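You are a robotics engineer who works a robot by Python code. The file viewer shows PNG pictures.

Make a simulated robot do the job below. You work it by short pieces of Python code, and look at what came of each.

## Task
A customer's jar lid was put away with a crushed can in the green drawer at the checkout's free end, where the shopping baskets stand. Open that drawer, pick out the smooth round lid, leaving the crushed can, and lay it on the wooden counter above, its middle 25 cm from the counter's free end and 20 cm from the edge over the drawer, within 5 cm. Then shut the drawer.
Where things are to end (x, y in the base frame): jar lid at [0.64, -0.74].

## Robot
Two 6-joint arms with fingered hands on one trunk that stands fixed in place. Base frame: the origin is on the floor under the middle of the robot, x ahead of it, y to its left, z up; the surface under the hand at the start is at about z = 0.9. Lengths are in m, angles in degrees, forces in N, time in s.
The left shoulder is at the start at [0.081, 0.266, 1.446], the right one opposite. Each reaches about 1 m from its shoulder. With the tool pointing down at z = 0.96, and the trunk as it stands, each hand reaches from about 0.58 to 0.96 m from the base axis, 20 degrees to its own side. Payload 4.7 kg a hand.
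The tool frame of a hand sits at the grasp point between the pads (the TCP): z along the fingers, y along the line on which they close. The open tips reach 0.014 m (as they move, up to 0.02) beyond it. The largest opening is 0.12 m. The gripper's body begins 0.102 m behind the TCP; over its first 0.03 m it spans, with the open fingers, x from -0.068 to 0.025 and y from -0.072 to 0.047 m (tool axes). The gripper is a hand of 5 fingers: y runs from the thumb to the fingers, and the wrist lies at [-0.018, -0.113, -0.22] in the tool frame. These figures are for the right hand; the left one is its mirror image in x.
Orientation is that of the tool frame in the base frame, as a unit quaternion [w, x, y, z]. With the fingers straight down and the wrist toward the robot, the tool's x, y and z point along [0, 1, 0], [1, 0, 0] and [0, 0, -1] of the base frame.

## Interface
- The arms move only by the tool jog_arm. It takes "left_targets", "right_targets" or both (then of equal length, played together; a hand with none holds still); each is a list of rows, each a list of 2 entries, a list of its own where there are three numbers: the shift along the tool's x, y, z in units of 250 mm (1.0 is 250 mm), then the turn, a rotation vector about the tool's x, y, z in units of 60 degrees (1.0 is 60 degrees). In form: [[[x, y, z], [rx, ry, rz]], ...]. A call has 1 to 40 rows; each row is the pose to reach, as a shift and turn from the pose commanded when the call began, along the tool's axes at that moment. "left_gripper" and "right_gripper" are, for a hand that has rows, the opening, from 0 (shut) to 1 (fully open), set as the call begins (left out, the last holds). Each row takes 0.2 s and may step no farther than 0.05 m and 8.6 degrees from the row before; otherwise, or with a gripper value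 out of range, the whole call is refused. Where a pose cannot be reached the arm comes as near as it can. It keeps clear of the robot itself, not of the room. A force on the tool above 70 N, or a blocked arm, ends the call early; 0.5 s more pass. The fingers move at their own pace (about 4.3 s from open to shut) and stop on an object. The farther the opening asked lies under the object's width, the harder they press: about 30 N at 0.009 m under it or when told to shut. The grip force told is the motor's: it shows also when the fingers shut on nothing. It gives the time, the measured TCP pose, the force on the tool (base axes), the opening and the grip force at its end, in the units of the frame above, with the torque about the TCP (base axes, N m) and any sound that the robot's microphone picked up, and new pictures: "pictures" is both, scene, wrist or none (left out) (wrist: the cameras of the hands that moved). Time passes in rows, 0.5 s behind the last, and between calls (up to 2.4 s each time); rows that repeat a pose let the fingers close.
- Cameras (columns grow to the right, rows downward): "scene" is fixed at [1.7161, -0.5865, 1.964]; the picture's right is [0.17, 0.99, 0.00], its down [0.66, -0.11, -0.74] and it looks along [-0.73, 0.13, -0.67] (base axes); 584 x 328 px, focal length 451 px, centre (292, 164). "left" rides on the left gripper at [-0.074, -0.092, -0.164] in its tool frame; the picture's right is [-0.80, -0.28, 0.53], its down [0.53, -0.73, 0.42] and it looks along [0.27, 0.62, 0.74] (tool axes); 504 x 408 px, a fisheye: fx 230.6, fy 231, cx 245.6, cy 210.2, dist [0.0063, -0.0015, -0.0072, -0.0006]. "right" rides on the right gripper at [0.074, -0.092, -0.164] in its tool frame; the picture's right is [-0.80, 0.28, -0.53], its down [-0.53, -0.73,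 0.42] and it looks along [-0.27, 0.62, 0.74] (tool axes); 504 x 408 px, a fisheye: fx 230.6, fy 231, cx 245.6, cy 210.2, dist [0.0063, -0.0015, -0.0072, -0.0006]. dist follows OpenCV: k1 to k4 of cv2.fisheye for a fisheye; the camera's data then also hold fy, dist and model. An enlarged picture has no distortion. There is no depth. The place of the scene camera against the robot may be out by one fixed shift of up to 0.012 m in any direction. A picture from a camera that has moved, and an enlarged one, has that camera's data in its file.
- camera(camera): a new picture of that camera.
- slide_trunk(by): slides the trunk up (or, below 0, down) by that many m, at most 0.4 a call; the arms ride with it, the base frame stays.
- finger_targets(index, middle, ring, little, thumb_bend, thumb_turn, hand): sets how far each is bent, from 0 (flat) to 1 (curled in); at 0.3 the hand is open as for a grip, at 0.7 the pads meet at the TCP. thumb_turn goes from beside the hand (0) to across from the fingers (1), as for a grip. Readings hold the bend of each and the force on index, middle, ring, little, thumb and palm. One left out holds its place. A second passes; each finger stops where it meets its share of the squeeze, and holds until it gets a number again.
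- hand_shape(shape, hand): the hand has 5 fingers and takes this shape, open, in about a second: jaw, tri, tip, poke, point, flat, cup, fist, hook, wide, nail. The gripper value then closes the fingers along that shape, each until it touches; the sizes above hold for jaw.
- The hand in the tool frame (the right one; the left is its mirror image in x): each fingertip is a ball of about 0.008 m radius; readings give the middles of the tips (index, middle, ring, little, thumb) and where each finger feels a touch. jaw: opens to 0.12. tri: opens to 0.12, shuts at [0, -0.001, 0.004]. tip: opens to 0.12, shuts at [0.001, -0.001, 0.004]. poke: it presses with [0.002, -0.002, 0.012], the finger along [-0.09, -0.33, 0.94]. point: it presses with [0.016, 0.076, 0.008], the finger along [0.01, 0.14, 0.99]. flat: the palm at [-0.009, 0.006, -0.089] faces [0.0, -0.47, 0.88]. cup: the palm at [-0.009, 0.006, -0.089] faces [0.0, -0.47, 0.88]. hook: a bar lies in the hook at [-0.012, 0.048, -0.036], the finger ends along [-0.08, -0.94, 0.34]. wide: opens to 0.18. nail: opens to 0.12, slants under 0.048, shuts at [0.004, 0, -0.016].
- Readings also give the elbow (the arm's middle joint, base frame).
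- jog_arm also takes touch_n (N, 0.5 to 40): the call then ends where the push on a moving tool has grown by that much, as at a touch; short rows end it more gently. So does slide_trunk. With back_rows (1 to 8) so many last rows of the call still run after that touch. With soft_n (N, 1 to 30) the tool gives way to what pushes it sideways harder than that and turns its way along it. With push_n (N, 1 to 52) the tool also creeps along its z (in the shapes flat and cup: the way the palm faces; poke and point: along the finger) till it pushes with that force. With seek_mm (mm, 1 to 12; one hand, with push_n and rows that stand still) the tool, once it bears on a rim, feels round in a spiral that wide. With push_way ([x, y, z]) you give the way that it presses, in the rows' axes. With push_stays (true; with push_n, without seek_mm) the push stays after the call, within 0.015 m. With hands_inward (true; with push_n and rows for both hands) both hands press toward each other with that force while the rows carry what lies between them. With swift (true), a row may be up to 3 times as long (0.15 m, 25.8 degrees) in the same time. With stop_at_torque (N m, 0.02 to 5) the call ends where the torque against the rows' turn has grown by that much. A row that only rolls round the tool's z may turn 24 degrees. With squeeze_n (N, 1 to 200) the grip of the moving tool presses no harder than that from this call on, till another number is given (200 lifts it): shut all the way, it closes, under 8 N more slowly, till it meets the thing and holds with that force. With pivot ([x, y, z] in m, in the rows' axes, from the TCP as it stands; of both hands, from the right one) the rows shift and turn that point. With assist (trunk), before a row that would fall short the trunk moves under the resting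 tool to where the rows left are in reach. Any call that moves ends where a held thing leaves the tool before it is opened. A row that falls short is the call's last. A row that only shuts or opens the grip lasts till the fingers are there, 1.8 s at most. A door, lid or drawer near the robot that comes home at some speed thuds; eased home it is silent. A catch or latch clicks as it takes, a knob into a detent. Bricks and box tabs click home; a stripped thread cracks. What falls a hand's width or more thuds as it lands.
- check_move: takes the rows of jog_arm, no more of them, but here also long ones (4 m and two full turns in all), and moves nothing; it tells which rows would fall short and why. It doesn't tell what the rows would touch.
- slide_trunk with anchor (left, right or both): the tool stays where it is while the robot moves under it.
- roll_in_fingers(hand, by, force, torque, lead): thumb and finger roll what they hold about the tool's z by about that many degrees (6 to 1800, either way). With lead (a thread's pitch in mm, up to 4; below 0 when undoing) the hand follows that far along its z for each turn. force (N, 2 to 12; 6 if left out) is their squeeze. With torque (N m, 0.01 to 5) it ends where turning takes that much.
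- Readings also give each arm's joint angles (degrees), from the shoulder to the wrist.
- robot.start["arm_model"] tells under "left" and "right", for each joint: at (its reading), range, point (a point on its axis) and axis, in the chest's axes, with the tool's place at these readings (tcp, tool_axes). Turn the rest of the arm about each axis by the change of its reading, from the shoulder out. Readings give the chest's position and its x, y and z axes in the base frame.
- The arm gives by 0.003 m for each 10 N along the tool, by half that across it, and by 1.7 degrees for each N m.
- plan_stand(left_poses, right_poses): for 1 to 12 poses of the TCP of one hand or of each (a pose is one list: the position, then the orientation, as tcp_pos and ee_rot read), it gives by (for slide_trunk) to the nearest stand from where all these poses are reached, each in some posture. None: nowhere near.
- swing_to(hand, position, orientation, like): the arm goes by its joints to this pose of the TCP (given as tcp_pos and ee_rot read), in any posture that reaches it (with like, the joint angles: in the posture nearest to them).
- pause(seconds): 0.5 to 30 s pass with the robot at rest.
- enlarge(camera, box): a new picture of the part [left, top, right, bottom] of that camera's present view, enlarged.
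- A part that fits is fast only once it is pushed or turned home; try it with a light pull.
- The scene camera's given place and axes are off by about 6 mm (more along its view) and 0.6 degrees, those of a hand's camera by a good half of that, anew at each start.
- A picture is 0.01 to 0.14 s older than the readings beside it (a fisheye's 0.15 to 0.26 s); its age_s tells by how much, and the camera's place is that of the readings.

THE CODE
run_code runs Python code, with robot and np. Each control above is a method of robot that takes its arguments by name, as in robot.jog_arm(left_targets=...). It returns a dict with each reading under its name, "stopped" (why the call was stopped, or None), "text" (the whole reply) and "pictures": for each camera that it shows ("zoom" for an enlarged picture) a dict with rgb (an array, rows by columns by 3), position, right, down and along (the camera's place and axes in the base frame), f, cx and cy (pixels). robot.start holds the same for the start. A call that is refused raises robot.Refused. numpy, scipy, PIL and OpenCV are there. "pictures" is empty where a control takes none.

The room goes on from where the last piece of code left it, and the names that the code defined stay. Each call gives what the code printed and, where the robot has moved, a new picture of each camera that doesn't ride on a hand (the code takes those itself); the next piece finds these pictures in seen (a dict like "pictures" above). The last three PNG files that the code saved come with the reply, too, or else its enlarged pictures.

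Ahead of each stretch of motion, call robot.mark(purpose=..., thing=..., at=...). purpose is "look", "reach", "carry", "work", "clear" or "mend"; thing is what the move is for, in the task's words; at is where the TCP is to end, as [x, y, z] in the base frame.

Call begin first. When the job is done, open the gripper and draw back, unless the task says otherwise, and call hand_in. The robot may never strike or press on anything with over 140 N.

Request:
begin()

```text
The code runs in /workdir/runs/start0.
t: 0.0
left_tcp_pos: [0.728, 0.2648, 1.029]
left_ee_rot: [-0.001, 0.707, 0.707, -0.001]
left_contact_force: [-0.5, 0.1, 0.4]
left_wrist_torque: [0.02, 0.0, -0.01]
left_gripper_width: 0.1197
left_gripper_force: 0.0
left_shape: jaw
left_bend: [0.3, 0.3, 0.3, 0.3, 0.3, 0.97]
left_finger forces: [0.0, 0.0, 0.0, 0.0, 0.0, 0.0]
left_fingertips: [[-0.0072, 0.0683, 0.0048], [0.0138, 0.068, 0.005], [0.033, 0.0687, 0.0002], [0.0508, 0.0671, -0.0214], [-0.0005, -0.0691, 0.0036]]
left_joint angles: [30.5, 12.0, 0.0, 94.2, 8.6, -86.4, 9.3]
left_elbow: [0.3264, 0.3314, 1.1008]
right_tcp_pos: [0.4311, -0.5643, 1.1208]
right_ee_rot: [-0.001, 0.707, 0.707, 0.0]
right_contact_force: [-0.2, 0.3, -0.3]
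right_wrist_torque: [0.03, -0.02, -0.01]
right_gripper_width: 0.1196
right_gripper_force: 0.1
right_shape: jaw
right_bend: [0.3, 0.3, 0.3, 0.3, 0.3, 0.97]
right_finger forces: [0.0, 0.0, 0.0, 0.0, 0.0, 0.1]
right_fingertips: [[0.007, 0.0679, 0.0044], [-0.013, 0.0682, 0.0049], [-0.0333, 0.0687, -0.0007], [-0.0509, 0.0684, -0.0224], [-0.0002, -0.0694, 0.0032]]
right_joint angles: [-38.7, 109.5, 0.0, 124.1, 32.1, -22.9, 75.9]
right_elbow: [0.0889, -0.6758, 1.5666]
trunk travel left (down, up): [-0.92, 0.02]
chest position: [0.0048, -0.0021, 1.4429]
chest axes: [[1.0, 0.0, -0.0033], [0.0, 1.0, 0.0016], [0.0033, -0.0016, 1.0]]
at 0 s; pictures: scene
```

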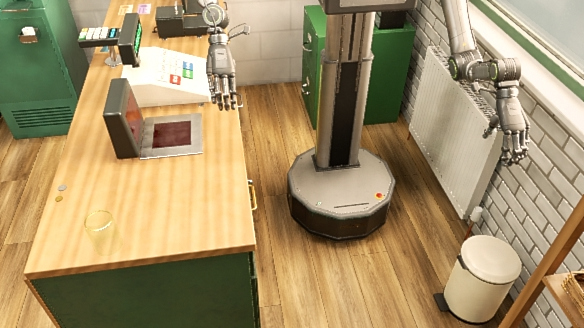

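```python
from PIL import Image
import cv2, json
print({k:(v if k not in('pictures','text') else None) for k,v in robot.start.items()})
P={}
for c in ['scene','left','right']:
    r=robot.camera(camera=c)
    P[c]=r['pictures'][c]
    print(c,{k:v for k,v in P[c].items() if k!='rgb'})
    im=Image.fromarray(P[c]['rgb']); im=im.resize((im.width*2,im.height*2),Image.LANCZOS); im.save(c+'.png')
```

```text
{'stopped': None, 'text': None, 't': 0.0, 'left_tcp_pos': [0.728, 0.2648, 1.029], 'left_ee_rot': [-0.001, 0.707, 0.707, -0.001], 'left_contact_force': [-0.5, 0.1, 0.4], 'left_wrist_torque': [0.02, 0.0, -0.01], 'left_gripper_width': 0.1197, 'left_gripper_force': 0.0, 'left_shape': 'jaw', 'left_bend': [0.3, 0.3, 0.3, 0.3, 0.3, 0.97], 'left_finger forces': [0.0, 0.0, 0.0, 0.0, 0.0, 0.0], 'left_fingertips': [[-0.0072, 0.0683, 0.0048], [0.0138, 0.068, 0.005], [0.033, 0.0687, 0.0002], [0.0508, 0.0671, -0.0214], [-0.0005, -0.0691, 0.0036]], 'left_joint angles': [30.5, 12.0, 0.0, 94.2, 8.6, -86.4, 9.3], 'left_elbow': [0.3264, 0.3314, 1.1008], 'right_tcp_pos': [0.4311, -0.5643, 1.1208], 'right_ee_rot': [-0.001, 0.707, 0.707, 0.0], 'right_contact_force': [-0.2, 0.3, -0.3], 'right_wrist_torque': [0.03, -0.02, -0.01], 'right_gripper_width': 0.1196, 'right_gripper_force': 0.1, 'right_shape': 'jaw', 'right_bend': [0.3, 0.3, 0.3, 0.3, 0.3, 0.97], 'right_finger forces': [0.0, 0.0, 0.0, 0.0, 0.0, 0.1], 'right_fingertips': [[0.007, 0.0679, 0.0044], [-0.013, 0.0682, 0.0049], [-0.0333, 0.0687, -0.0007], [-0.0509, 0.0684, -0.0224], [-0.0002, -0.0694, 0.0032]], 'right_joint angles': [-38.7, 109.5, 0.0, 124.1, 32.1, -22.9, 75.9], 'right_elbow': [0.0889, -0.6758, 1.5666], 'trunk travel left (down, up)': [-0.92, 0.02], 'chest position': [0.0048, -0.0021, 1.4429], 'chest axes': [[1.0, 0.0, -0.0033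], [0.0, 1.0, 0.0016], [0.0033, -0.0016, 1.0]], 'pictures': None, 'arm_model': {'left': {'at': [30.46, 11.98, 0.0, 94.2, 8.57, -86.44, 9.32], 'range': [[-66.0, 170.0], [-23.0, 147.0], [0.0, 0.0], [2.0, 144.0], [-164.0, 164.0], [-115.0, 115.0], [-172.0, 172.0]], 'point': [[0.0653, 0.1936, 0.0002], [0.0766, 0.2682, 0.0031], [0.1416, 0.2894, -0.1052], [0.3212, 0.3341, -0.3421], [0.4253, 0.3223, -0.3111], [0.6073, 0.2867, -0.1896], [0.6406, 0.2865, -0.2333]], 'axis': [[0.001, -0.9558, -0.294], [0.8603, -0.1491, 0.4874], [0.0, 0.0, 0.0], [-0.0453, -0.9749, -0.2182], [-0.8209, 0.1608, -0.548], [-0.1296, -0.987, -0.0954], [-0.6061, 0.0027, 0.7954]], 'slides': [False, False, False, False, False, False, False], 'tcp': [0.7219, 0.2681, -0.4092], 'tool_axes': [[0.0008, 1.0, -0.0027], [1.0, -0.0008, 0.0053], [0.0053, -0.0027, -1.0]]}, 'right': {'at': [-38.74, 109.49, 0.0, 124.14, 32.09, -22.92, 75.9], 'range': [[-66.0, 170.0], [-23.0, 147.0], [0.0, 0.0], [2.0, 144.0], [-164.0, 164.0], [-115.0, 115.0], [-172.0, 172.0]], 'point': [[0.0653, -0.189, 0.0008], [0.0513, -0.2631, 0.0056], [0.0544, -0.3841, 0.0475], [0.0869, -0.6725, 0.1259], [0.1678, -0.6619, 0.0533], [0.3083, -0.5785, -0.0966], [0.3416, -0.5786, -0.1403]], 'axis': [[-0.001, -0.9549, 0.297], [-0.7819, 0.1859, 0.595], [0.0, 0.0, 0.0], [0.6229, 0.2698, 0.7343], [0.6336, 0.3764, -0.6759], [0.7715, -0.2423, 0.5883], [0.6061, -0.0016, -0.7954]], 'slides': [False, False, False, False, False, False, False], 'tcp': [0.4229, -0.5611, -0.3163], 'tool_axes': [[0.0, 1.0, -0.002], [1.0, 0.0, 0.0053], [0.0053, -0.002, -1.0]]}}}
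scene {'position': array([ 1.7161, -0.5865,  1.964 ]), 'right': array([0.1681, 0.9858, 0.    ]), 'down': array([ 0.6576, -0.1121, -0.745 ]), 'along': array([-0.7343,  0.1252, -0.6671]), 'f': 450.6, 'cx': 292.0, 'cy': 164.0, 'age_s': 0.107}
left {'position': array([0.6369, 0.1917, 1.1948]), 'right': array([-0.2803, -0.8044, -0.5238]), 'down': array([-0.7328,  0.5318, -0.4245]), 'along': array([ 0.62  ,  0.2649, -0.7386]), 'f': 230.6, 'cx': 245.6, 'cy': 210.2, 'fy': 231.0, 'dist': array([ 0.0063, -0.0015, -0.0072, -0.0006]), 'model': 'fisheye', 'age_s': 0.19}
right {'position': array([ 0.3383, -0.491 ,  1.2867]), 'right': array([ 0.2797, -0.8038,  0.5251]), 'down': array([-0.7326, -0.5322, -0.4243]), 'along': array([ 0.6205, -0.266 , -0.7376]), 'f': 230.6, 'cx': 245.6, 'cy': 210.2, 'fy': 231.0, 'dist': array([ 0.0063, -0.0015, -0.0072, -0.0006]), 'model': 'fisheye', 'age_s': 0.205}
at 0 s; pictures: scene.png, left.png, right.png
```

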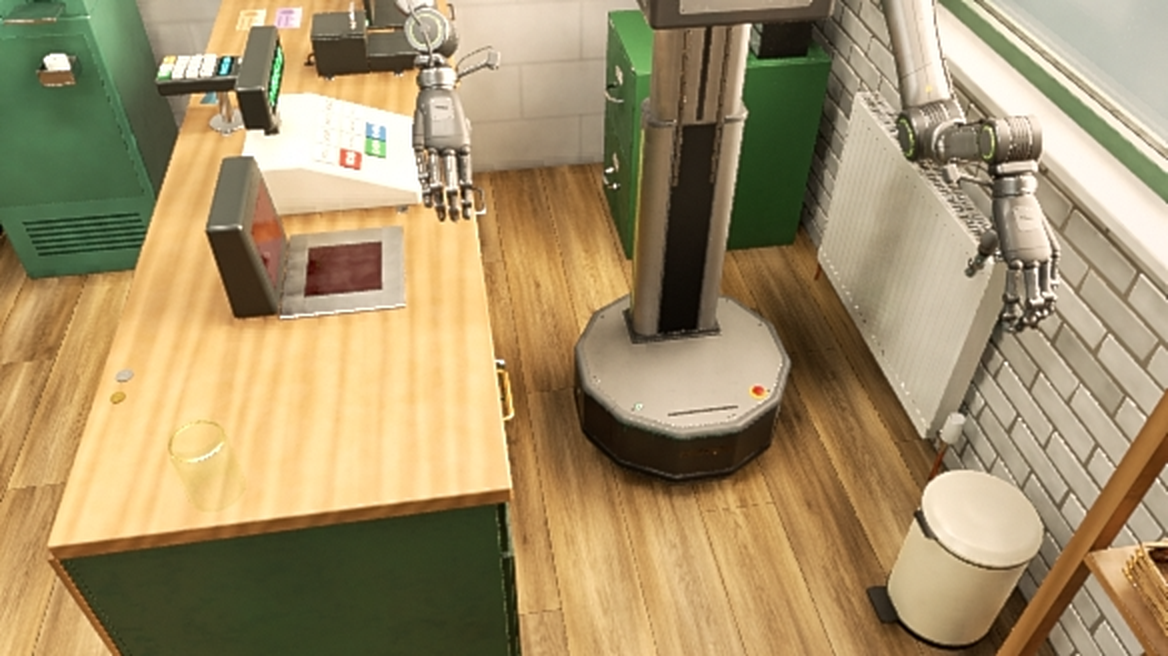

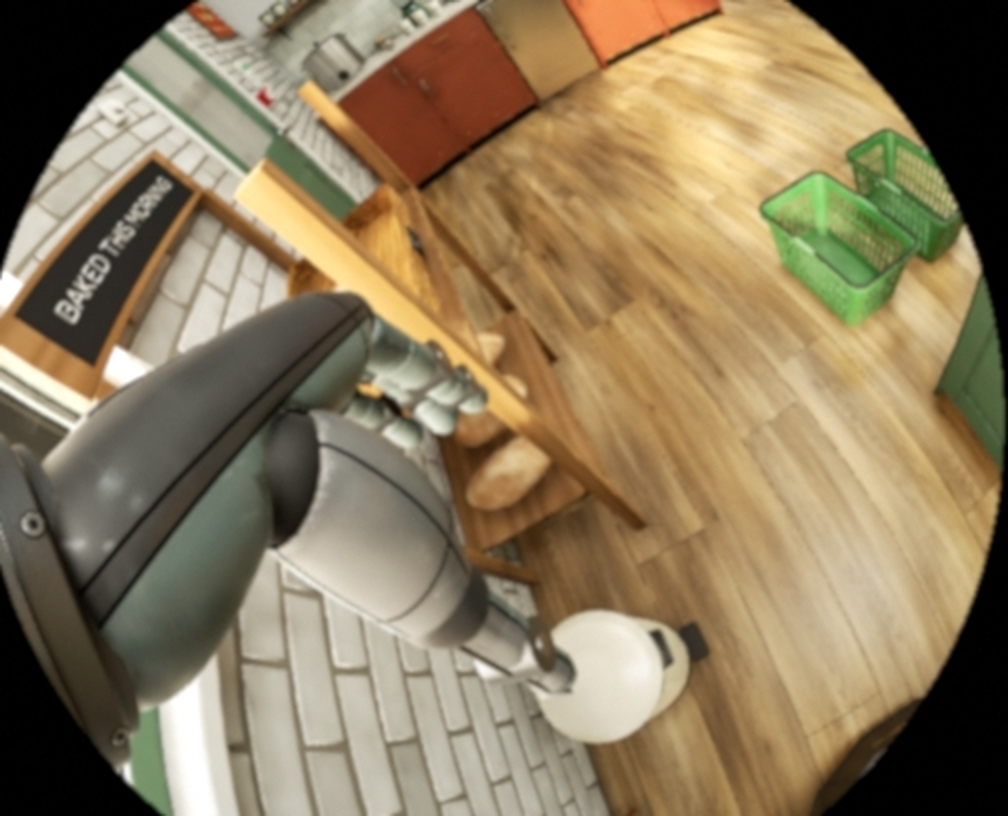

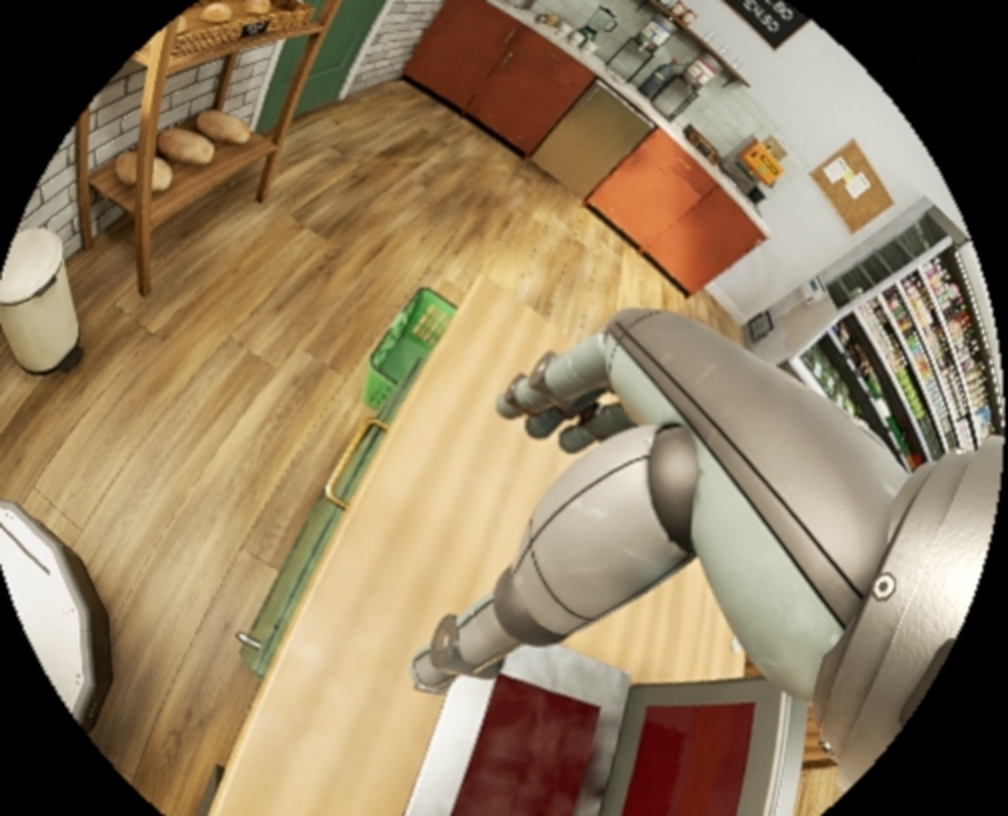

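```python
def ray(p,u,v):
    if p.get('model')=='fisheye':
        K=np.array([[p['f'],0,p['cx']],[0,p['fy'],p['cy']],[0,0,1.]])
        xd=(u-p['cx'])/p['f']; yd=(v-p['cy'])/p['fy']; td=np.hypot(xd,yd)
        k=p['dist']; t=td
        for i in range(20):
            t=t-(t*(1+k[0]*t**2+k[1]*t**4+k[2]*t**6+k[3]*t**8)-td)/(1+3*k[0]*t**2+5*k[1]*t**4+7*k[2]*t**6+9*k[3]*t**8)
        s=np.sin(t)/max(td,1e-9)
        d=xd*s*np.array(p['right'])+yd*s*np.array(p['down'])+np.cos(t)*np.array(p['along'])
    else:
        d=(u-p['cx'])/p['f']*np.array(p['right'])+(v-p['cy'])/p.get('fy',p['f'])*np.array(p['down'])+np.array(p['along'])
    return np.array(p['position']),d/np.linalg.norm(d)
def onplane(p,u,v,val,ax=2):
    o,d=ray(p,u,v); return o+d*(val-o[ax])/d[ax]
def proj(p,X):
    d=np.array(X)-np.array(p['position']); x,y,z=d@p['right'],d@p['down'],d@p['along']
    if p.get('model')=='fisheye':
        r=np.hypot(x,y); t=np.arctan2(r,z); k=p['dist']; td=t*(1+k[0]*t**2+k[1]*t**4+k[2]*t**6+k[3]*t**8)
        return np.array([p['cx']+p['f']*td*x/r,p['cy']+p['fy']*td*y/r])
    return np.array([p['cx']+p['f']*x/z,p['cy']+p.get('fy',p['f'])*y/z])
def tri(*rs):
    A=np.zeros((3,3));b=np.zeros(3)
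    for o,d in rs:
        M=np.eye(3)-np.outer(d,d);A+=M;b+=M@o
    X=np.linalg.solve(A,b)
    return X,[round(float(np.linalg.norm(np.cross(X-o,d))),4) for o,d in rs]
def zoom(c,box,name):
    r=robot.enlarge(camera=c,box=box); p=r['pictures']['zoom']; Image.fromarray(p['rgb']).save(name+'.png')
    print(name,p['rgb'].shape,{k:v for k,v in p.items() if k!='rgb'}); return p
np.set_printoptions(precision=4,suppress=True)
Z1=zoom('scene',[215,160,295,230],'z1')
Z2=zoom('right',[130,190,230,280],'z2')
Z3=zoom('scene',[190,208,330,328],'z3')
for uv in [(255,245),(25,274),(240,130),(110,0)]:
    print(uv,onplane(P['scene'],*uv,0.9))
```

```text
z1 (328, 584, 3) {'position': array([ 1.7161, -0.5865,  1.964 ]), 'right': array([0.1681, 0.9858, 0.    ]), 'down': array([ 0.6576, -0.1121, -0.745 ]), 'along': array([-0.7343,  0.1252, -0.6671]), 'f': 2111.3, 'cx': 465.4, 'cy': 18.7, 'age_s': 0.107}
z2 (504, 504, 3) {'position': array([ 0.3383, -0.491 ,  1.2867]), 'right': array([ 0.2797, -0.8038,  0.5251]), 'down': array([-0.7326, -0.5322, -0.4243]), 'along': array([ 0.6205, -0.266 , -0.7376]), 'f': 1011.1, 'cx': 572.5, 'cy': 127.6, 'age_s': 0.205}
z3 (328, 584, 3) {'position': array([ 1.7161, -0.5865,  1.964 ]), 'right': array([0.1681, 0.9858, 0.    ]), 'down': array([ 0.6576, -0.1121, -0.745 ]), 'along': array([-0.7343,  0.1252, -0.6671]), 'f': 1231.6, 'cx': 379.5, 'cy': -120.3, 'age_s': 0.107}
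(255, 245) [ 0.8794 -0.5545  0.9   ]
(25, 274) [ 0.8722 -1.196   0.9   ]
(240, 130) [ 0.3169 -0.5518  0.9   ]
(110, 0) [-1.0827 -1.2104  0.9   ]
at 0 s; pictures: z1.png, z2.png, z3.png
```

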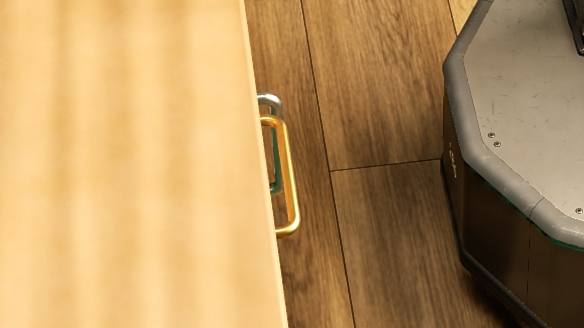

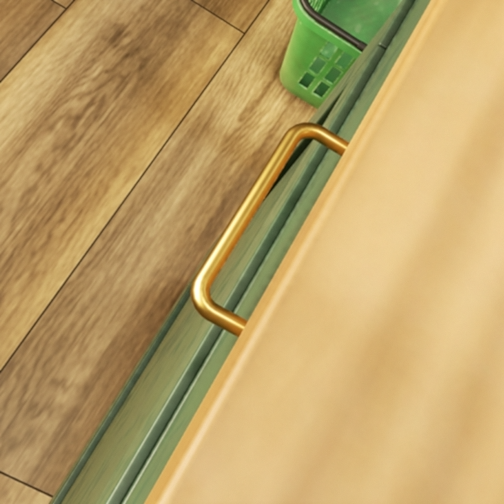

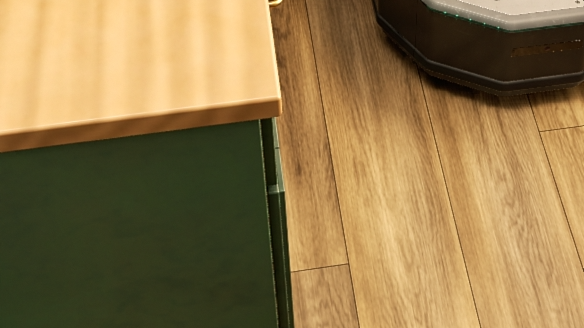

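```python
print('near corner',tri(ray(Z1,281,122),ray(Z2,197,298)))
print('far corner',tri(ray(Z1,295,229),ray(Z2,301,127)))
print('corner',tri(ray(Z3,279,98),ray(P['right'],241.5,137)))
Z4=zoom('right',[200,100,300,190],'z4')
Z5=zoom('left',[404,110,504,270],'z5')
Z6=zoom('right',[80,260,220,400],'z6')
for z in [0.88,0.9,0.92,0.94]:
    print(z,[onplane(Z2,*uv,z) for uv in [(429,3),(150,498)]],[onplane(Z1,*uv,z) for uv in [(244,2),(287,325)]],onplane(Z3,279,98,z))
```

```text
near corner (array([ 0.5291, -0.5248,  0.7984]), [0.006, 0.006])
far corner (array([ 0.6423, -0.5255,  0.7969]), [0.0067, 0.0067])
corner (array([ 0.8782, -0.5465,  0.9027]), [0.007, 0.007])
z4 (504, 504, 3) {'position': array([ 0.3383, -0.491 ,  1.2867]), 'right': array([ 0.2797, -0.8038,  0.5251]), 'down': array([-0.7326, -0.5322, -0.4243]), 'along': array([ 0.6205, -0.266 , -0.7376]), 'f': 1055.8, 'cx': 228.6, 'cy': 576.4, 'age_s': 0.205}
z5 (504, 504, 3) {'position': array([0.6369, 0.1917, 1.1948]), 'right': array([-0.2803, -0.8044, -0.5238]), 'down': array([-0.7328,  0.5318, -0.4245]), 'along': array([ 0.62  ,  0.2649, -0.7386]), 'f': 117.5, 'cx': 251.8, 'cy': 251.8, 'age_s': 0.19}
z6 (504, 504, 3) {'position': array([ 0.3383, -0.491 ,  1.2867]), 'right': array([ 0.2797, -0.8038,  0.5251]), 'down': array([-0.7326, -0.5322, -0.4243]), 'along': array([ 0.6205, -0.266 , -0.7376]), 'f': 399.3, 'cx': 533.0, 'cy': -87.8, 'age_s': 0.205}
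0.88 [array([ 0.6975, -0.5372,  0.88  ]), array([ 0.4243, -0.5367,  0.88  ])] [array([ 0.4748, -0.5493,  0.88  ]), array([ 0.8028, -0.5506,  0.88  ])] [ 0.8596 -0.5527  0.88  ]
0.9 [array([ 0.6798, -0.5349,  0.9   ]), array([ 0.4201, -0.5345,  0.9   ])] [array([ 0.4977, -0.55  ,  0.9   ]), array([ 0.8197, -0.5513,  0.9   ])] [ 0.8754 -0.5534  0.9   ]
0.92 [array([ 0.6622, -0.5327,  0.92  ]), array([ 0.4158, -0.5322,  0.92  ])] [array([ 0.5206, -0.5506,  0.92  ]), array([ 0.8365, -0.552 ,  0.92  ])] [ 0.8912 -0.554   0.92  ]
0.94 [array([ 0.6445, -0.5304,  0.94  ]), array([ 0.4116, -0.53  ,  0.94  ])] [array([ 0.5435, -0.5513,  0.94  ]), array([ 0.8534, -0.5526,  0.94  ])] [ 0.907  -0.5546  0.94  ]
at 0 s; pictures: z4.png, z5.png, z6.png
```

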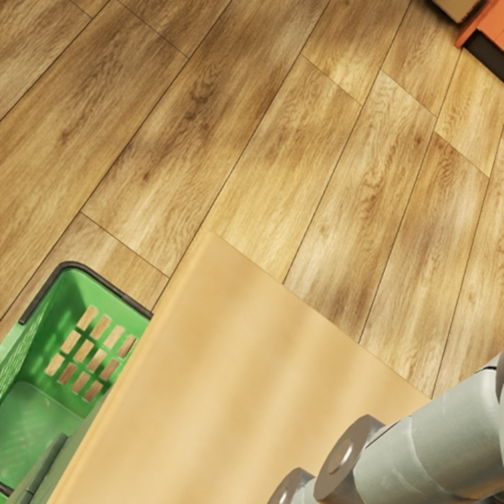

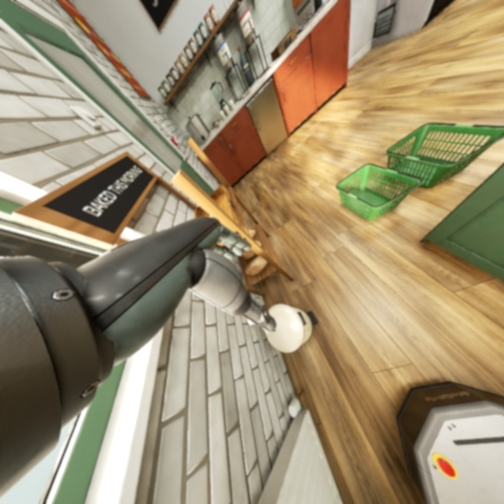

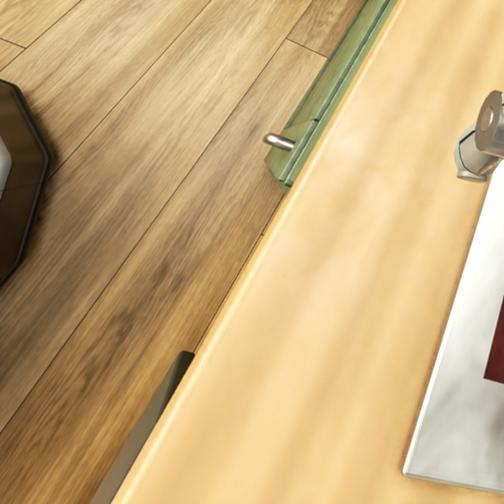

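```python
from scipy.spatial.transform import Rotation as Rot, Slerp
from scipy.optimize import least_squares
AM=robot.start['arm_model']
CH=np.array(robot.start['chest position'])
def fk(h,q,pts=False):
    m=AM[h]; R=np.eye(3); t=np.zeros(3); Ps=[]
    for i in range(7):
        a=np.array(m['axis'][i]); p=np.array(m['point'][i]); Ps.append(R@p+t+CH)
        if np.linalg.norm(a)<0.5: continue
        Ri=Rot.from_rotvec(a/np.linalg.norm(a)*np.radians(q[i]-m['at'][i])).as_matrix()
        t=t+R@(p-Ri@p); R=R@Ri
    pos=R@np.array(m['tcp'])+t+CH; Rt=R@np.array(m['tool_axes']).T
    return (pos,Rt,Ps) if pts else (pos,Rt)
def ik(h,pos,R,q0,dz=0):
    idx=[0,1,3,4,5,6]; rg=np.array(AM[h]['range'])[idx]
    def f(x):
        q=np.zeros(7);q[idx]=x;p,Rr=fk(h,q)
        return np.r_[p+[0,0,dz]-pos,0.3*Rot.from_matrix(Rr@R.T).as_rotvec()]
    s=least_squares(f,np.clip(np.array(q0)[idx],rg[:,0]+.01,rg[:,1]-.01),bounds=(rg[:,0],rg[:,1]),xtol=1e-10,ftol=1e-10,gtol=1e-12)
    q=np.zeros(7);q[idx]=s.x;return q,np.linalg.norm(s.fun)
def Rh(a,yaw=0):
    a=np.radians(a); z=np.array([0,-np.cos(a),-np.sin(a)]); y=np.array([0,-np.sin(a),np.cos(a)])
    return Rot.from_euler('z',yaw,degrees=True).as_matrix()@np.c_[np.cross(y,z),y,z]
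def q2R(q): return Rot.from_quat([q[1],q[2],q[3],q[0]]).as_matrix()
def R2q(R): q=Rot.from_matrix(R).as_quat(); return [q[3],q[0],q[1],q[2]]
for a in [15,30,45]:
    q=AM['right']['at']
    for y in [-0.52,-0.42,-0.32,-0.22,-0.15]:
        q,e=ik('right',np.array([0.586,y,0.797]),Rh(a),q)
        Ps=fk('right',q,True)[2]
        print('R',a,y,q.round(0),round(e,4),Ps[3],Ps[5])
for dz in [-0.2,-0.3,-0.4]:
  for a in [30]:
    q=AM['left']['at']
    for y in [-0.22,-0.52]:
        q,e=ik('left',np.array([0.586,y,0.797]),Rh(a),q,dz)
        print('L',dz,a,y,q.round(0),round(e,4))
print(Rh(30))
```

```text
R 15 -0.52 [ 31.   4.   0.  10. -95. -98. 138.] 0.0761 [ 0.326  -0.2709  1.0954] [ 0.5119 -0.275   0.8256]
R 15 -0.42 [  32.   -3.    0.   10.  -96. -104.  137.] 0.0799 [ 0.3243 -0.2186  1.0973] [ 0.5087 -0.1827  0.8288]
R 15 -0.32 [  33.  -10.    0.   10.  -97. -109.  135.] 0.093 [ 0.3191 -0.1677  1.1043] [ 0.4992 -0.0929  0.841 ]
R 15 -0.22 [  34.  -17.    0.   10.  -98. -113.  133.] 0.1151 [ 0.3106 -0.1197  1.1158] [ 0.4839 -0.0082  0.861 ]
R 15 -0.15 [  35.  -21.    0.   10.  -99. -115.  132.] 0.1357 [ 0.303  -0.0884  1.1259] [0.4702 0.0468 0.8788]
R 30 -0.52 [ 34.   4.   0.  10. -85. -91. 137.] 0.0359 [ 0.3423 -0.2705  1.1072] [ 0.5401 -0.2744  0.846 ]
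R 30 -0.42 [ 35.  -3.   0.  10. -86. -98. 137.] 0.0399 [ 0.3408 -0.2162  1.1095] [ 0.5371 -0.1786  0.8499]
R 30 -0.32 [  36.  -10.    0.   10.  -86. -103.  136.] 0.0535 [ 0.3353 -0.1638  1.1171] [ 0.5271 -0.0862  0.8631]
R 30 -0.22 [  38.  -17.    0.   10.  -87. -107.  136.] 0.0762 [ 0.3264 -0.1147  1.1293] [0.511  0.0003 0.8843]
R 30 -0.15 [  39.  -21.    0.   10.  -87. -109.  135.] 0.0972 [ 0.3185 -0.083   1.1401] [0.4968 0.0562 0.903 ]
R 45 -0.52 [ 32.   5.   0.  20. -74. -86. 128.] 0.0 [ 0.3328 -0.2815  1.1005] [ 0.5682 -0.284   0.8725]
R 45 -0.42 [ 38.  -2.   0.  10. -75. -91. 135.] 0.0008 [ 0.3584 -0.2192  1.1231] [ 0.5675 -0.1842  0.8733]
R 45 -0.32 [ 39.  -9.   0.  10. -75. -97. 136.] 0.014 [ 0.3526 -0.1651  1.1304] [ 0.5569 -0.0887  0.8859]
R 45 -0.22 [  41.  -16.    0.   10.  -75. -101.  136.] 0.0365 [ 0.343  -0.1148  1.1424] [ 0.5397 -0.      0.9068]
R 45 -0.15 [  42.  -21.    0.   10.  -75. -103.  137.] 0.0574 [ 0.3346 -0.0826  1.1531] [0.5246 0.0568 0.9254]
L -0.2 30 -0.22 [  34.  -14.    0.   45.   92.  -73. -105.] 0.0
L -0.2 30 -0.52 [  61.  -23.    0.    5.  107.  -59. -125.] 0.1547
L -0.3 30 -0.22 [ 31. -17.   0.  67.  83. -74. -85.] 0.0
L -0.3 30 -0.52 [  70.  -23.    0.    4.  110.  -60. -118.] 0.1306
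L -0.4 30 -0.22 [ 33. -18.   0.  80.  77. -75. -69.] 0.0
L -0.4 30 -0.52 [  80.  -23.    0.    3.  112.  -59. -110.] 0.1095
[[ 1.     0.     0.   ]
 [ 0.    -0.5   -0.866]
 [ 0.     0.866 -0.5  ]]
at 0 s; pictures: none, as the robot has not moved
```

```python
# rack post foot, bin, wall
print('post foot',onplane(P['left'],321,262,0),onplane(P['right'],72,146,0))
print('bin top',tri(ray(P['left'],301,338),ray(P['scene'],491,258)))
print('wall foot',onplane(P['left'],303,405,0),onplane(P['left'],268,295,0))
for dz in [-0.1,-0.14]:
  for a in [30,35]:
    q=[20,4,0,50,-80,-90,110]
    for y in [-0.52,-0.32,-0.15]:
        q,e=ik('right',np.array([0.6,y,0.797]),Rh(a),q,dz)
        print('R',dz,a,y,q.round(0),round(e,4))
from scipy.interpolate import CubicSpline
S=dict(robot.start)
def cur(h='right'): return np.array(S[h+'_tcp_pos']),q2R(S[h+'_ee_rot'])
def path(wps,p0=None,R0=None,vmax=0.035,wmax=7.0,nmin=3):
    # wps: list of (pos,R); smooth spline, eased
    if p0 is None: p0,R0=cur()
    ps=[np.array(p0)]+[np.array(w[0],float) for w in wps]; Rs=[R0]+[w[1] for w in wps]
    d=[0]
    for i in range(1,len(ps)):
        d.append(d[-1]+max(np.linalg.norm(ps[i]-ps[i-1])/vmax,np.degrees(Rot.from_matrix(Rs[i]@Rs[i-1].T).magnitude())/wmax,1e-3))
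    from scipy.interpolate import PchipInterpolator
    cs=PchipInterpolator(d,np.array(ps)); sl=Slerp(d,Rot.from_matrix(np.array(Rs)))
    n=max(nmin,int(np.ceil(d[-1]))+2)
    while True:
        k=np.arange(n); v=np.minimum(1,np.minimum(k+1,n-k)/3.0); s=np.cumsum(v)/v.sum()*d[-1]; s=np.minimum(s,d[-1])
        out=[(cs(x),sl(x).as_matrix()) for x in s]
        pr=[(ps[0],Rs[0])]+out
        ok=all(np.linalg.norm(b[0]-a[0])<0.048 and np.degrees(Rot.from_matrix(b[1]@a[1].T).magnitude())<8.2 for a,b in zip(pr,pr[1:]))
        if ok: return out
        n+=1
def rows(poses,p0=None,R0=None):
    if p0 is None: p0,R0=cur()
    return [[(R0.T@(p-p0)/0.25).tolist(),(np.degrees(Rot.from_matrix(R0.T@R).as_rotvec())/60).tolist()] for p,R in poses]
def sim(poses,dz=None,q=None,every=1):
    if dz is None: dz=S['chest position'][2]-CH[2]
    if q is None: q=S['right_joint angles']
    for i,(p,R) in enumerate(poses):
        q,e=ik('right',p,R,q,dz); Ps=fk('right',q,True)[2]
        if i%every==0 or i==len(poses)-1: print(i,p.round(3),q.round(0),round(e,4),'elb',(Ps[3]+[0,0,dz]).round(2),'wr',(Ps[5]+[0,0,dz]).round(2))
def show(r):
    S.update({k:v for k,v in r.items() if k not in('pictures',)})
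    print('stopped:',r['stopped'])
    print('\n'.join(l for l in r['text'].split('\n') if not l.startswith('left_')))
p0,R0=cur(); p0=p0-[0,0,0.13]
Rm=Slerp([0,1],Rot.from_matrix([R0,Rh(30)]))(0.55).as_matrix()
pp=path([([0.53,-0.43,0.96],Rm),([0.60,-0.43,0.847],Rh(30))],p0,R0)
sim(pp,-0.13)
```

```text
post foot [1.047  0.3244 0.    ] [1.0573 0.3352 0.    ]
bin top (array([0.695, 0.466, 0.357]), [0.0027, 0.0027])
wall foot [0.3621 0.7053 0.    ] [1.0232 0.6766 0.    ]
R -0.1 30 -0.52 [ 28.   5.   0.  37. -88. -96. 116.] 0.0
R -0.1 30 -0.32 [  42.  -10.    0.   10.  -86. -110.  130.] 0.0026
R -0.1 30 -0.15 [  45.  -22.    0.   10.  -87. -115.  129.] 0.0505
R -0.1 35 -0.52 [ 25.   5.   0.  46. -84. -94. 110.] 0.0
R -0.1 35 -0.32 [  34.  -10.    0.   30.  -90. -107.  118.] 0.0
R -0.1 35 -0.15 [  46.  -22.    0.   10.  -82. -115.  130.] 0.0375
R -0.14 30 -0.52 [ 24.   5.   0.  52. -90. -95. 105.] 0.0
R -0.14 30 -0.32 [  31.  -11.    0.   39.  -98. -108.  110.] 0.0
R -0.14 30 -0.15 [  52.  -21.    0.    2.  -82. -115.  131.] 0.04
R -0.14 35 -0.52 [ 22.   5.   0.  58. -85. -94. 101.] 0.0
R -0.14 35 -0.32 [  28.  -12.    0.   47.  -96. -106.  105.] 0.0
R -0.14 35 -0.15 [  53.  -21.    0.    2.  -77. -115.  132.] 0.0235
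0 [ 0.435 -0.556  0.991] [-26.  94.   0. 126.  46. -39.  54.] 0.0 elb [ 0.05 -0.69  1.34] wr [ 0.32 -0.57  1.21]
1 [ 0.444 -0.539  0.99 ] [-19.  85.   0. 130.  41. -53.  54.] 0.0 elb [ 0.04 -0.69  1.28] wr [ 0.32 -0.53  1.2 ]
2 [ 0.456 -0.515  0.989] [-11.  71.   0. 135.  32. -72.  52.] 0.0 elb [ 0.05 -0.67  1.17] wr [ 0.32 -0.49  1.19]
3 [ 0.469 -0.493  0.986] [ -4.  56.   0. 139.  21. -88.  47.] 0.0 elb [ 0.08 -0.62  1.07] wr [ 0.33 -0.44  1.18]
4 [ 0.481 -0.473  0.982] [ -0.  41.   0. 141.   6. -97.  38.] 0.0 elb [ 0.1  -0.55  0.99] wr [ 0.33 -0.4   1.17]
5 [ 0.493 -0.457  0.978] [  2.  28.   0. 140. -10. -99.  28.] 0.0 elb [ 0.12 -0.47  0.94] wr [ 0.34 -0.36  1.15]
6 [ 0.504 -0.443  0.973] [  3.  16.   0. 138. -26. -95.  22.] 0.0 elb [ 0.13 -0.39  0.91] wr [ 0.36 -0.32  1.13]
7 [ 0.516 -0.434  0.968] [  3.   7.   0. 134. -38. -88.  20.] 0.0 elb [ 0.13 -0.32  0.89] wr [ 0.37 -0.29  1.11]
8 [ 0.527 -0.43   0.962] [  4.   1.   0. 129. -50. -81.  24.] 0.0 elb [ 0.13 -0.27  0.89] wr [ 0.39 -0.26  1.09]
9 [ 0.538 -0.43   0.954] [  4.  -3.   0. 123. -60. -76.  31.] 0.0 elb [ 0.14 -0.24  0.89] wr [ 0.41 -0.25  1.06]
10 [ 0.549 -0.43   0.943] [  5.  -5.   0. 116. -71. -73.  40.] 0.0 elb [ 0.14 -0.23  0.89] wr [ 0.44 -0.23  1.04]
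11 [ 0.56  -0.43   0.928] [  7.  -6.   0. 108. -80. -74.  52.] 0.0 elb [ 0.15 -0.22  0.9 ] wr [ 0.46 -0.21  1.  ]
12 [ 0.57 -0.43  0.91] [  9.  -6.   0.  99. -88. -77.  63.] 0.0 elb [ 0.17 -0.22  0.9 ] wr [ 0.49 -0.2   0.97]
13 [ 0.58  -0.43   0.891] [ 13.  -6.   0.  88. -94. -83.  74.] 0.0 elb [ 0.19 -0.22  0.91] wr [ 0.52 -0.19  0.93]
14 [ 0.59  -0.43   0.869] [ 17.  -5.   0.  76. -97. -90.  85.] 0.0 elb [ 0.23 -0.22  0.92] wr [ 0.55 -0.19  0.9 ]
15 [ 0.597 -0.43   0.855] [ 21.  -4.   0.  66. -98. -96.  92.] 0.0 elb [ 0.25 -0.23  0.93] wr [ 0.57 -0.18  0.87]
16 [ 0.6   -0.43   0.847] [ 23.  -3.   0.  61. -98. -99.  96.] 0.0 elb [ 0.27 -0.23  0.93] wr [ 0.58 -0.18  0.86]
at 0 s; pictures: none, as the robot has not moved
```

```python
for dz in [-0.16,-0.2]:
  for a,yw in [(35,0),(35,8),(40,0)]:
    q=[20,4,0,50,-80,-90,110]
    for y in [-0.52,-0.3,-0.22,-0.15]:
        q,e=ik('right',np.array([0.6,y,0.797]),Rh(a,yw),q,dz)
        print('R',dz,a,yw,y,q.round(0),round(e,4))
p0,R0=cur()
RH=Rh(35)
Rm=Slerp([0,1],Rot.from_matrix([R0,RH]))(0.5).as_matrix()
pp=path([([0.53,-0.47,1.10],Rm),([0.60,-0.43,1.04],RH)])
sim(pp)
print(robot.check_move(right_targets=rows(pp))['text'])
for uv in [(208,100),(206,57),(160,48),(128,85),(140,107)]:
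    print(uv,[onplane(P['scene'],*uv,z) for z in (0.9,0.95,1.0,1.05)])
```

```text
R -0.16 35 0 -0.52 [ 21.   5.   0.  63. -86. -94.  96.] 0.0
R -0.16 35 0 -0.3 [  28.  -14.    0.   50.  -99. -106.  102.] 0.0
R -0.16 35 0 -0.22 [  36.  -19.    0.   36.  -97. -114.  109.] 0.0
R -0.16 35 0 -0.15 [  38.  -23.    0.   32.  -96. -115.  112.] 0.0227
R -0.16 35 8 -0.52 [ 16.   5.   0.  70. -87. -85.  94.] 0.0
R -0.16 35 8 -0.3 [  21.  -15.    0.   60. -105.  -96.   98.] 0.0
R -0.16 35 8 -0.22 [  27.  -21.    0.   49. -106. -103.  103.] 0.0
R -0.16 35 8 -0.15 [  41.  -23.    0.   23.  -96. -114.  117.] 0.008
R -0.16 40 0 -0.52 [ 21.   6.   0.  67. -80. -94.  93.] 0.0
R -0.16 40 0 -0.3 [  27.  -14.    0.   56.  -96. -105.   98.] 0.0
R -0.16 40 0 -0.22 [  33.  -19.    0.   44.  -96. -111.  105.] 0.0
R -0.16 40 0 -0.15 [  39.  -23.    0.   33.  -92. -115.  112.] 0.0119
R -0.2 35 0 -0.52 [ 21.   5.   0.  71. -86. -94.  89.] 0.0
R -0.2 35 0 -0.3 [  26.  -15.    0.   60. -103. -105.   93.] 0.0
R -0.2 35 0 -0.22 [  32.  -20.    0.   49. -103. -112.   99.] 0.0
R -0.2 35 0 -0.15 [  37.  -23.    0.   39. -101. -115.  104.] 0.0211
R -0.2 35 8 -0.52 [ 16.   5.   0.  78. -86. -85.  87.] 0.0
R -0.2 35 8 -0.3 [  20.  -17.    0.   69. -107.  -94.   91.] 0.0
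R -0.2 35 8 -0.22 [  25.  -23.    0.   59. -110. -100.   95.] 0.0
R -0.2 35 8 -0.15 [  40.  -23.    0.   32. -100. -114.  108.] 0.0239
R -0.2 40 0 -0.52 [ 20.   6.   0.  75. -81. -95.  86.] 0.0
R -0.2 40 0 -0.3 [  26.  -15.    0.   65.  -99. -104.   90.] 0.0
R -0.2 40 0 -0.22 [  31.  -21.    0.   55. -101. -110.   96.] 0.0
R -0.2 40 0 -0.15 [  38.  -23.    0.   41.  -96. -115.  103.] 0.0165
0 [ 0.436 -0.559  1.121] [-26.  94.   0. 125.  47. -38.  53.] 0.0 elb [ 0.05 -0.69  1.48] wr [ 0.32 -0.57  1.34]
1 [ 0.446 -0.548  1.12 ] [-20.  86.   0. 129.  42. -51.  54.] 0.0 elb [ 0.04 -0.69  1.42] wr [ 0.32 -0.54  1.33]
2 [ 0.46  -0.533  1.119] [-12.  74.   0. 133.  34. -67.  54.] 0.0 elb [ 0.05 -0.68  1.33] wr [ 0.33 -0.51  1.33]
3 [ 0.474 -0.519  1.116] [ -6.  62.   0. 135.  25. -81.  51.] 0.0 elb [ 0.07 -0.65  1.24] wr [ 0.33 -0.47  1.32]
4 [ 0.488 -0.506  1.113] [ -2.  50.   0. 137.  13. -92.  45.] 0.0 elb [ 0.09 -0.6   1.17] wr [ 0.34 -0.43  1.3 ]
5 [ 0.501 -0.494  1.11 ] [  2.  39.   0. 137.  -1. -97.  38.] 0.0 elb [ 0.11 -0.53  1.11] wr [ 0.36 -0.4   1.29]
6 [ 0.513 -0.483  1.106] [  4.  28.   0. 135. -15. -98.  32.] 0.0 elb [ 0.13 -0.47  1.07] wr [ 0.37 -0.36  1.27]
7 [ 0.524 -0.474  1.102] [  5.  19.   0. 133. -28. -94.  28.] 0.0 elb [ 0.14 -0.4   1.04] wr [ 0.39 -0.33  1.25]
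8 [ 0.535 -0.466  1.098] [  6.  11.   0. 129. -41. -89.  28.] 0.0 elb [ 0.15 -0.35  1.03] wr [ 0.4  -0.31  1.23]
9 [ 0.546 -0.459  1.092] [  7.   5.   0. 124. -52. -84.  32.] 0.0 elb [ 0.16 -0.3   1.03] wr [ 0.42 -0.28  1.21]
10 [ 0.556 -0.452  1.086] [  8.   1.   0. 118. -62. -81.  38.] 0.0 elb [ 0.17 -0.27  1.03] wr [ 0.45 -0.26  1.19]
11 [ 0.566 -0.446  1.078] [ 10.  -2.   0. 112. -72. -80.  46.] 0.0 elb [ 0.18 -0.25  1.03] wr [ 0.47 -0.24  1.17]
12 [ 0.575 -0.441  1.07 ] [ 12.  -4.   0. 104. -81. -81.  55.] 0.0 elb [ 0.19 -0.23  1.03] wr [ 0.5  -0.22  1.15]
13 [ 0.584 -0.436  1.06 ] [ 15.  -5.   0.  96. -88. -85.  64.] 0.0 elb [ 0.21 -0.23  1.04] wr [ 0.52 -0.2   1.12]
14 [ 0.592 -0.432  1.05 ] [ 18.  -4.   0.  87. -93. -90.  73.] 0.0 elb [ 0.23 -0.23  1.05] wr [ 0.55 -0.19  1.1 ]
15 [ 0.597 -0.431  1.044] [ 20.  -4.   0.  81. -95. -95.  79.] 0.0 elb [ 0.25 -0.23  1.05] wr [ 0.57 -0.19  1.08]
16 [ 0.6  -0.43  1.04] [ 22.  -4.   0.  77. -95. -97.  81.] 0.0 elb [ 0.26 -0.23  1.06] wr [ 0.58 -0.18  1.07]
every row is in reach
right fingertips at the last pose, as now bent (base frame): [[0.603, -0.472, 1.097], [0.583, -0.473, 1.097], [0.563, -0.469, 1.1], [0.545, -0.45, 1.111], [0.596, -0.393, 0.985]]
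(208, 100) [array([ 0.0877, -0.6673,  0.9   ]), array([ 0.1642, -0.6635,  0.95  ]), array([ 0.2407, -0.6597,  1.    ]), array([ 0.3172, -0.6559,  1.05  ])]
(206, 57) [array([-0.2863, -0.6654,  0.9   ]), array([-0.1922, -0.6616,  0.95  ]), array([-0.0981, -0.6579,  1.    ]), array([-0.004 , -0.6542,  1.05  ])]
(160, 48) [array([-0.4168, -0.8881,  0.9   ]), array([-0.3166, -0.8739,  0.95  ]), array([-0.2164, -0.8597,  1.    ]), array([-0.1161, -0.8456,  1.05  ])]
(128, 85) [array([-0.0902, -1.0108,  0.9   ]), array([-0.0053, -0.9909,  0.95  ]), array([ 0.0795, -0.9709,  1.    ]), array([ 0.1644, -0.951 ,  1.05  ])]
(140, 107) [array([ 0.0924, -0.9453,  0.9   ]), array([ 0.1687, -0.9284,  0.95  ]), array([ 0.245 , -0.9115,  1.    ]), array([ 0.3213, -0.8947,  1.05  ])]
at 0 s; pictures: scene
```

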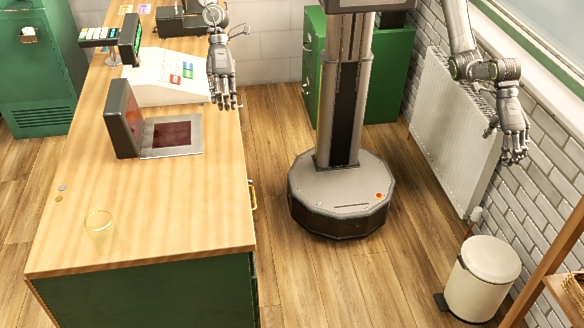

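```python
def save(p,name,s=2):
    im=Image.fromarray(p['rgb']); im.resize((int(im.width*s),int(im.height*s)),Image.LANCZOS).save(name+'.png')
robot.mark(purpose='reach',thing='green drawer handle',at=[0.60,-0.52,0.80])
pp=path([([0.53,-0.47,1.095],Rm),([0.60,-0.43,1.02],RH)])
r=robot.jog_arm(right_targets=rows(pp),right_gripper=0.42,pictures='wrist'); show(r)
A1=robot.camera(camera='right')['pictures']['right']; save(A1,'a1')
c=proj(A1,[0.586,-0.52,0.8]); print(c)
ZA=zoom('right',[int(c[0]-70),int(c[1]-70),int(c[0]+70),min(408,int(c[1]+70))],'za')
r=robot.slide_trunk(by=-0.16); show(r)
A2=robot.camera(camera='right')['pictures']['right']; save(A2,'a2')
```

```text
stopped: None
t: 5.0
right_tcp_pos: [0.5957, -0.43, 1.025]
right_ee_rot: [0.462, 0.887, 0.0, 0.0]
right_contact_force: [0.4, 0.2, 0.0]
right_wrist_torque: [0.0, 0.0, -0.02]
right_gripper_width: 0.0503
right_gripper_force: 0.1
right_shape: jaw
right_bend: [0.53, 0.53, 0.53, 0.53, 0.53, 1.0]
right_finger forces: [0.0, 0.1, 0.0, 0.0, 0.0, 0.0]
right_fingertips: [[0.0071, 0.0335, 0.0051], [-0.013, 0.0328, 0.0053], [-0.0329, 0.0345, -0.0003], [-0.0511, 0.0372, -0.0153], [-0.0004, -0.0346, 0.0026]]
right_joint angles: [20.6, -4.0, 0.0, 77.3, -95.6, -96.7, 83.0]
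right_elbow: [0.2473, -0.2276, 1.0535]
right joints allow a turn about the tool's z of: [20.0, -160.0]
trunk travel left (down, up): [-0.92, 0.02]
chest position: [0.0054, 0.0006, 1.4422]
chest axes: [[1.0, 0.0, -0.0041], [0.0, 1.0, -0.0003], [0.0041, 0.0003, 1.0]]
[152.1647 365.9304]
za (504, 504, 3) {'position': array([ 0.6685, -0.2431,  1.042 ]), 'right': array([-0.8032,  0.2718,  0.5301]), 'down': array([-0.5326,  0.0708, -0.8433]), 'along': array([-0.2667, -0.9598,  0.0878]), 'f': 247.4, 'cx': 530.4, 'cy': -26.7, 'age_s': 0.189}
stopped: None
t: 7.5
right_tcp_pos: [0.5952, -0.4299, 0.8657]
right_ee_rot: [0.462, 0.887, 0.0, 0.001]
right_contact_force: [-0.2, 0.2, 0.1]
right_wrist_torque: [0.01, 0.0, 0.04]
right_gripper_width: 0.0503
right_gripper_force: 0.0
right_shape: jaw
right_bend: [0.53, 0.53, 0.53, 0.53, 0.53, 1.0]
right_finger forces: [0.0, 0.1, 0.0, 0.0, 0.0, 0.0]
right_fingertips: [[0.0071, 0.0335, 0.0051], [-0.013, 0.0328, 0.0053], [-0.0329, 0.0345, -0.0003], [-0.0511, 0.0372, -0.0153], [-0.0004, -0.0346, 0.0026]]
right_joint angles: [20.7, -4.0, 0.0, 77.4, -95.6, -96.7, 82.9]
right_elbow: [0.2495, -0.2255, 0.8957]
trunk travel left (down, up): [-0.76, 0.18]
chest position: [0.0058, 0.0009, 1.2824]
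chest axes: [[1.0, 0.0, -0.0041], [0.0, 1.0, -0.0003], [0.0041, 0.0003, 1.0]]
at 8 s; pictures: scene, a1.png, za.png, a2.png
```

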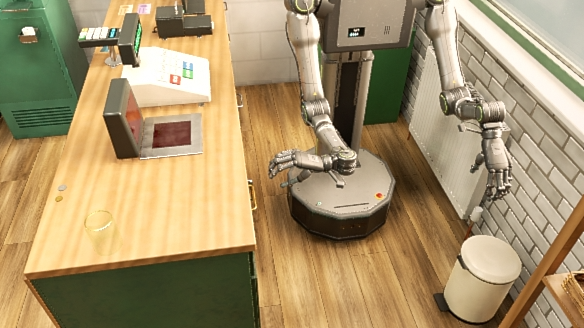

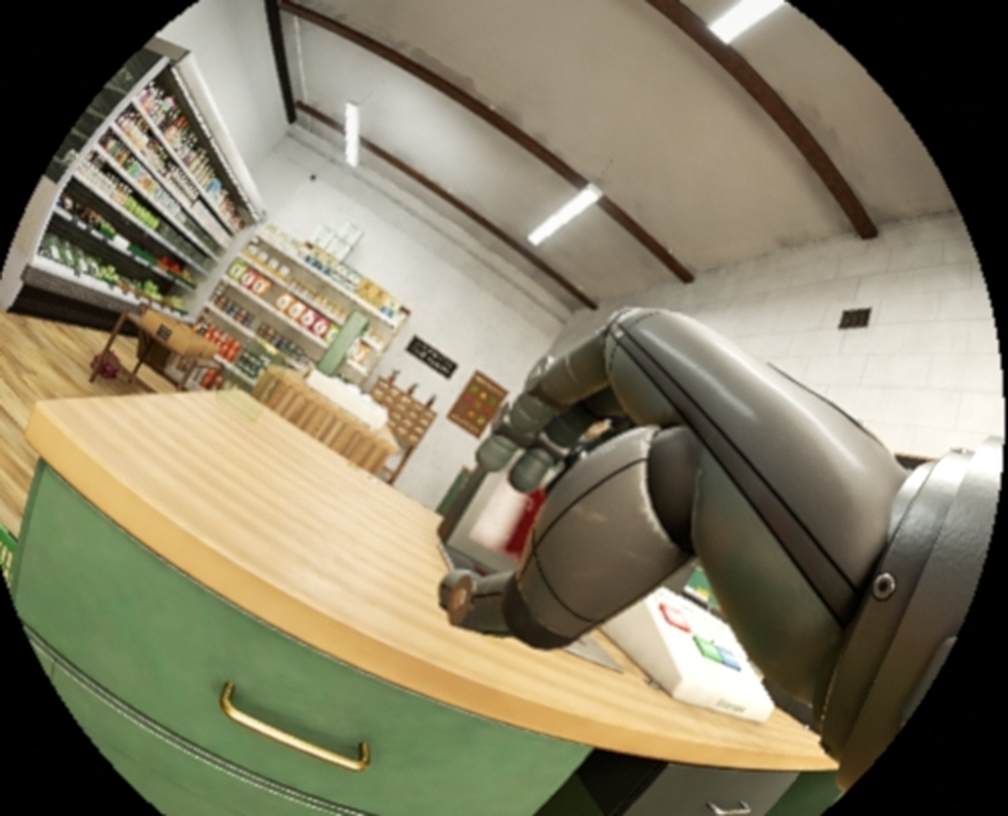

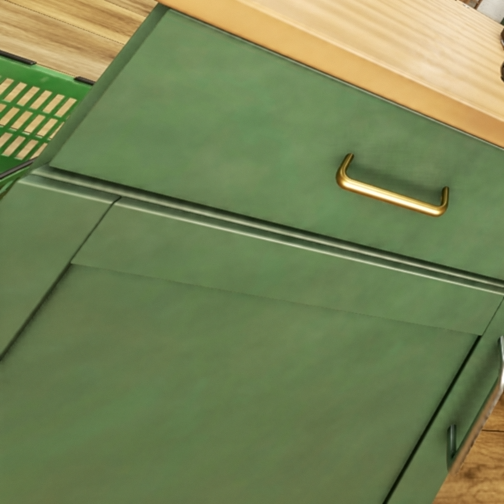

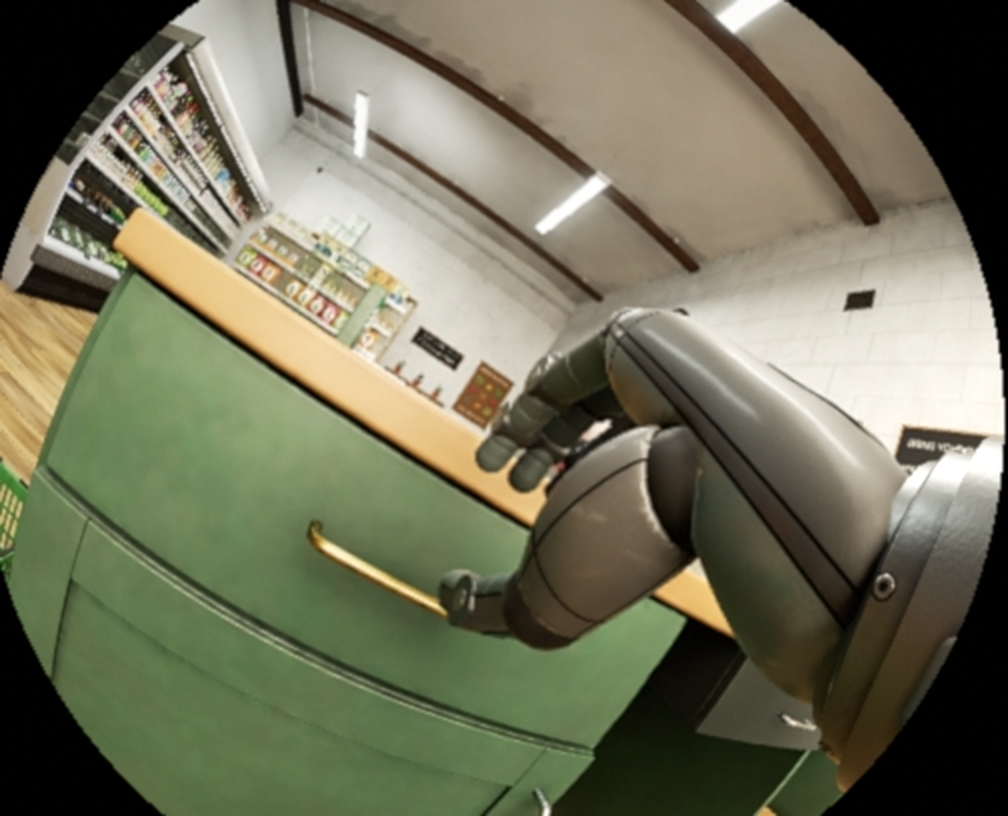

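```python
ZB=zoom('right',[140,240,240,330],'zb')
print('far corner',tri(ray(ZA,340,181),ray(A2,313/2,539/2),ray(Z2,301,129)))
print('near corner',tri(ray(ZA,442,211),ray(Z2,198,298)))
print('far foot',tri(ray(ZA,350,156),ray(A2,317/2,525/2)))
print('drawer low far corner',tri(ray(ZA,49,164),ray(A2,48/2,466/2)))
print('drawer top far corner',tri(ray(A1,45/2,463/2),ray(A2,133/2,274/2)))
print('counter top corner',tri(ray(A1,38/2,402/2),ray(A2,137/2,208/2),ray(Z4,213,233)))
print('counter low corner',tri(ray(A1,26/2,437/2),ray(A2,113/2,245/2)))
for uv in [(686,618),(594,748),(133,274),(48,466)]:
    print(onplane(A2,uv[0]/2,uv[1]/2,-0.555,1))
```

```text
zb (504, 504, 3) {'position': array([ 0.6686, -0.2432,  0.8837]), 'right': array([-0.8042,  0.2722,  0.5286]), 'down': array([-0.5306,  0.0721, -0.8445]), 'along': array([-0.2679, -0.9596,  0.0864]), 'f': 964.7, 'cx': 527.5, 'cy': -109.4, 'age_s': 0.212}
far corner (array([ 0.6465, -0.5193,  0.7873]), [0.002, 0.0011, 0.001])
near corner (array([ 0.5326, -0.519 ,  0.7886]), [0.0012, 0.0012])
far foot (array([ 0.6479, -0.5483,  0.7876]), [0.0001, 0.0001])
drawer low far corner (array([ 0.8586, -0.5535,  0.6977]), [0.0013, 0.0013])
drawer top far corner (array([ 0.8578, -0.5495,  0.8589]), [0.0005, 0.0005])
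counter top corner (array([ 0.8833, -0.5429,  0.8982]), [0.0013, 0.0007, 0.001])
counter low corner (array([ 0.8828, -0.543 ,  0.8672]), [0.0008, 0.0008])
[ 0.3099 -0.555   0.856 ]
[ 0.307  -0.555   0.6914]
[ 0.8606 -0.555   0.8584]
[ 0.858  -0.555   0.6973]
at 8 s; pictures: zb.png
```

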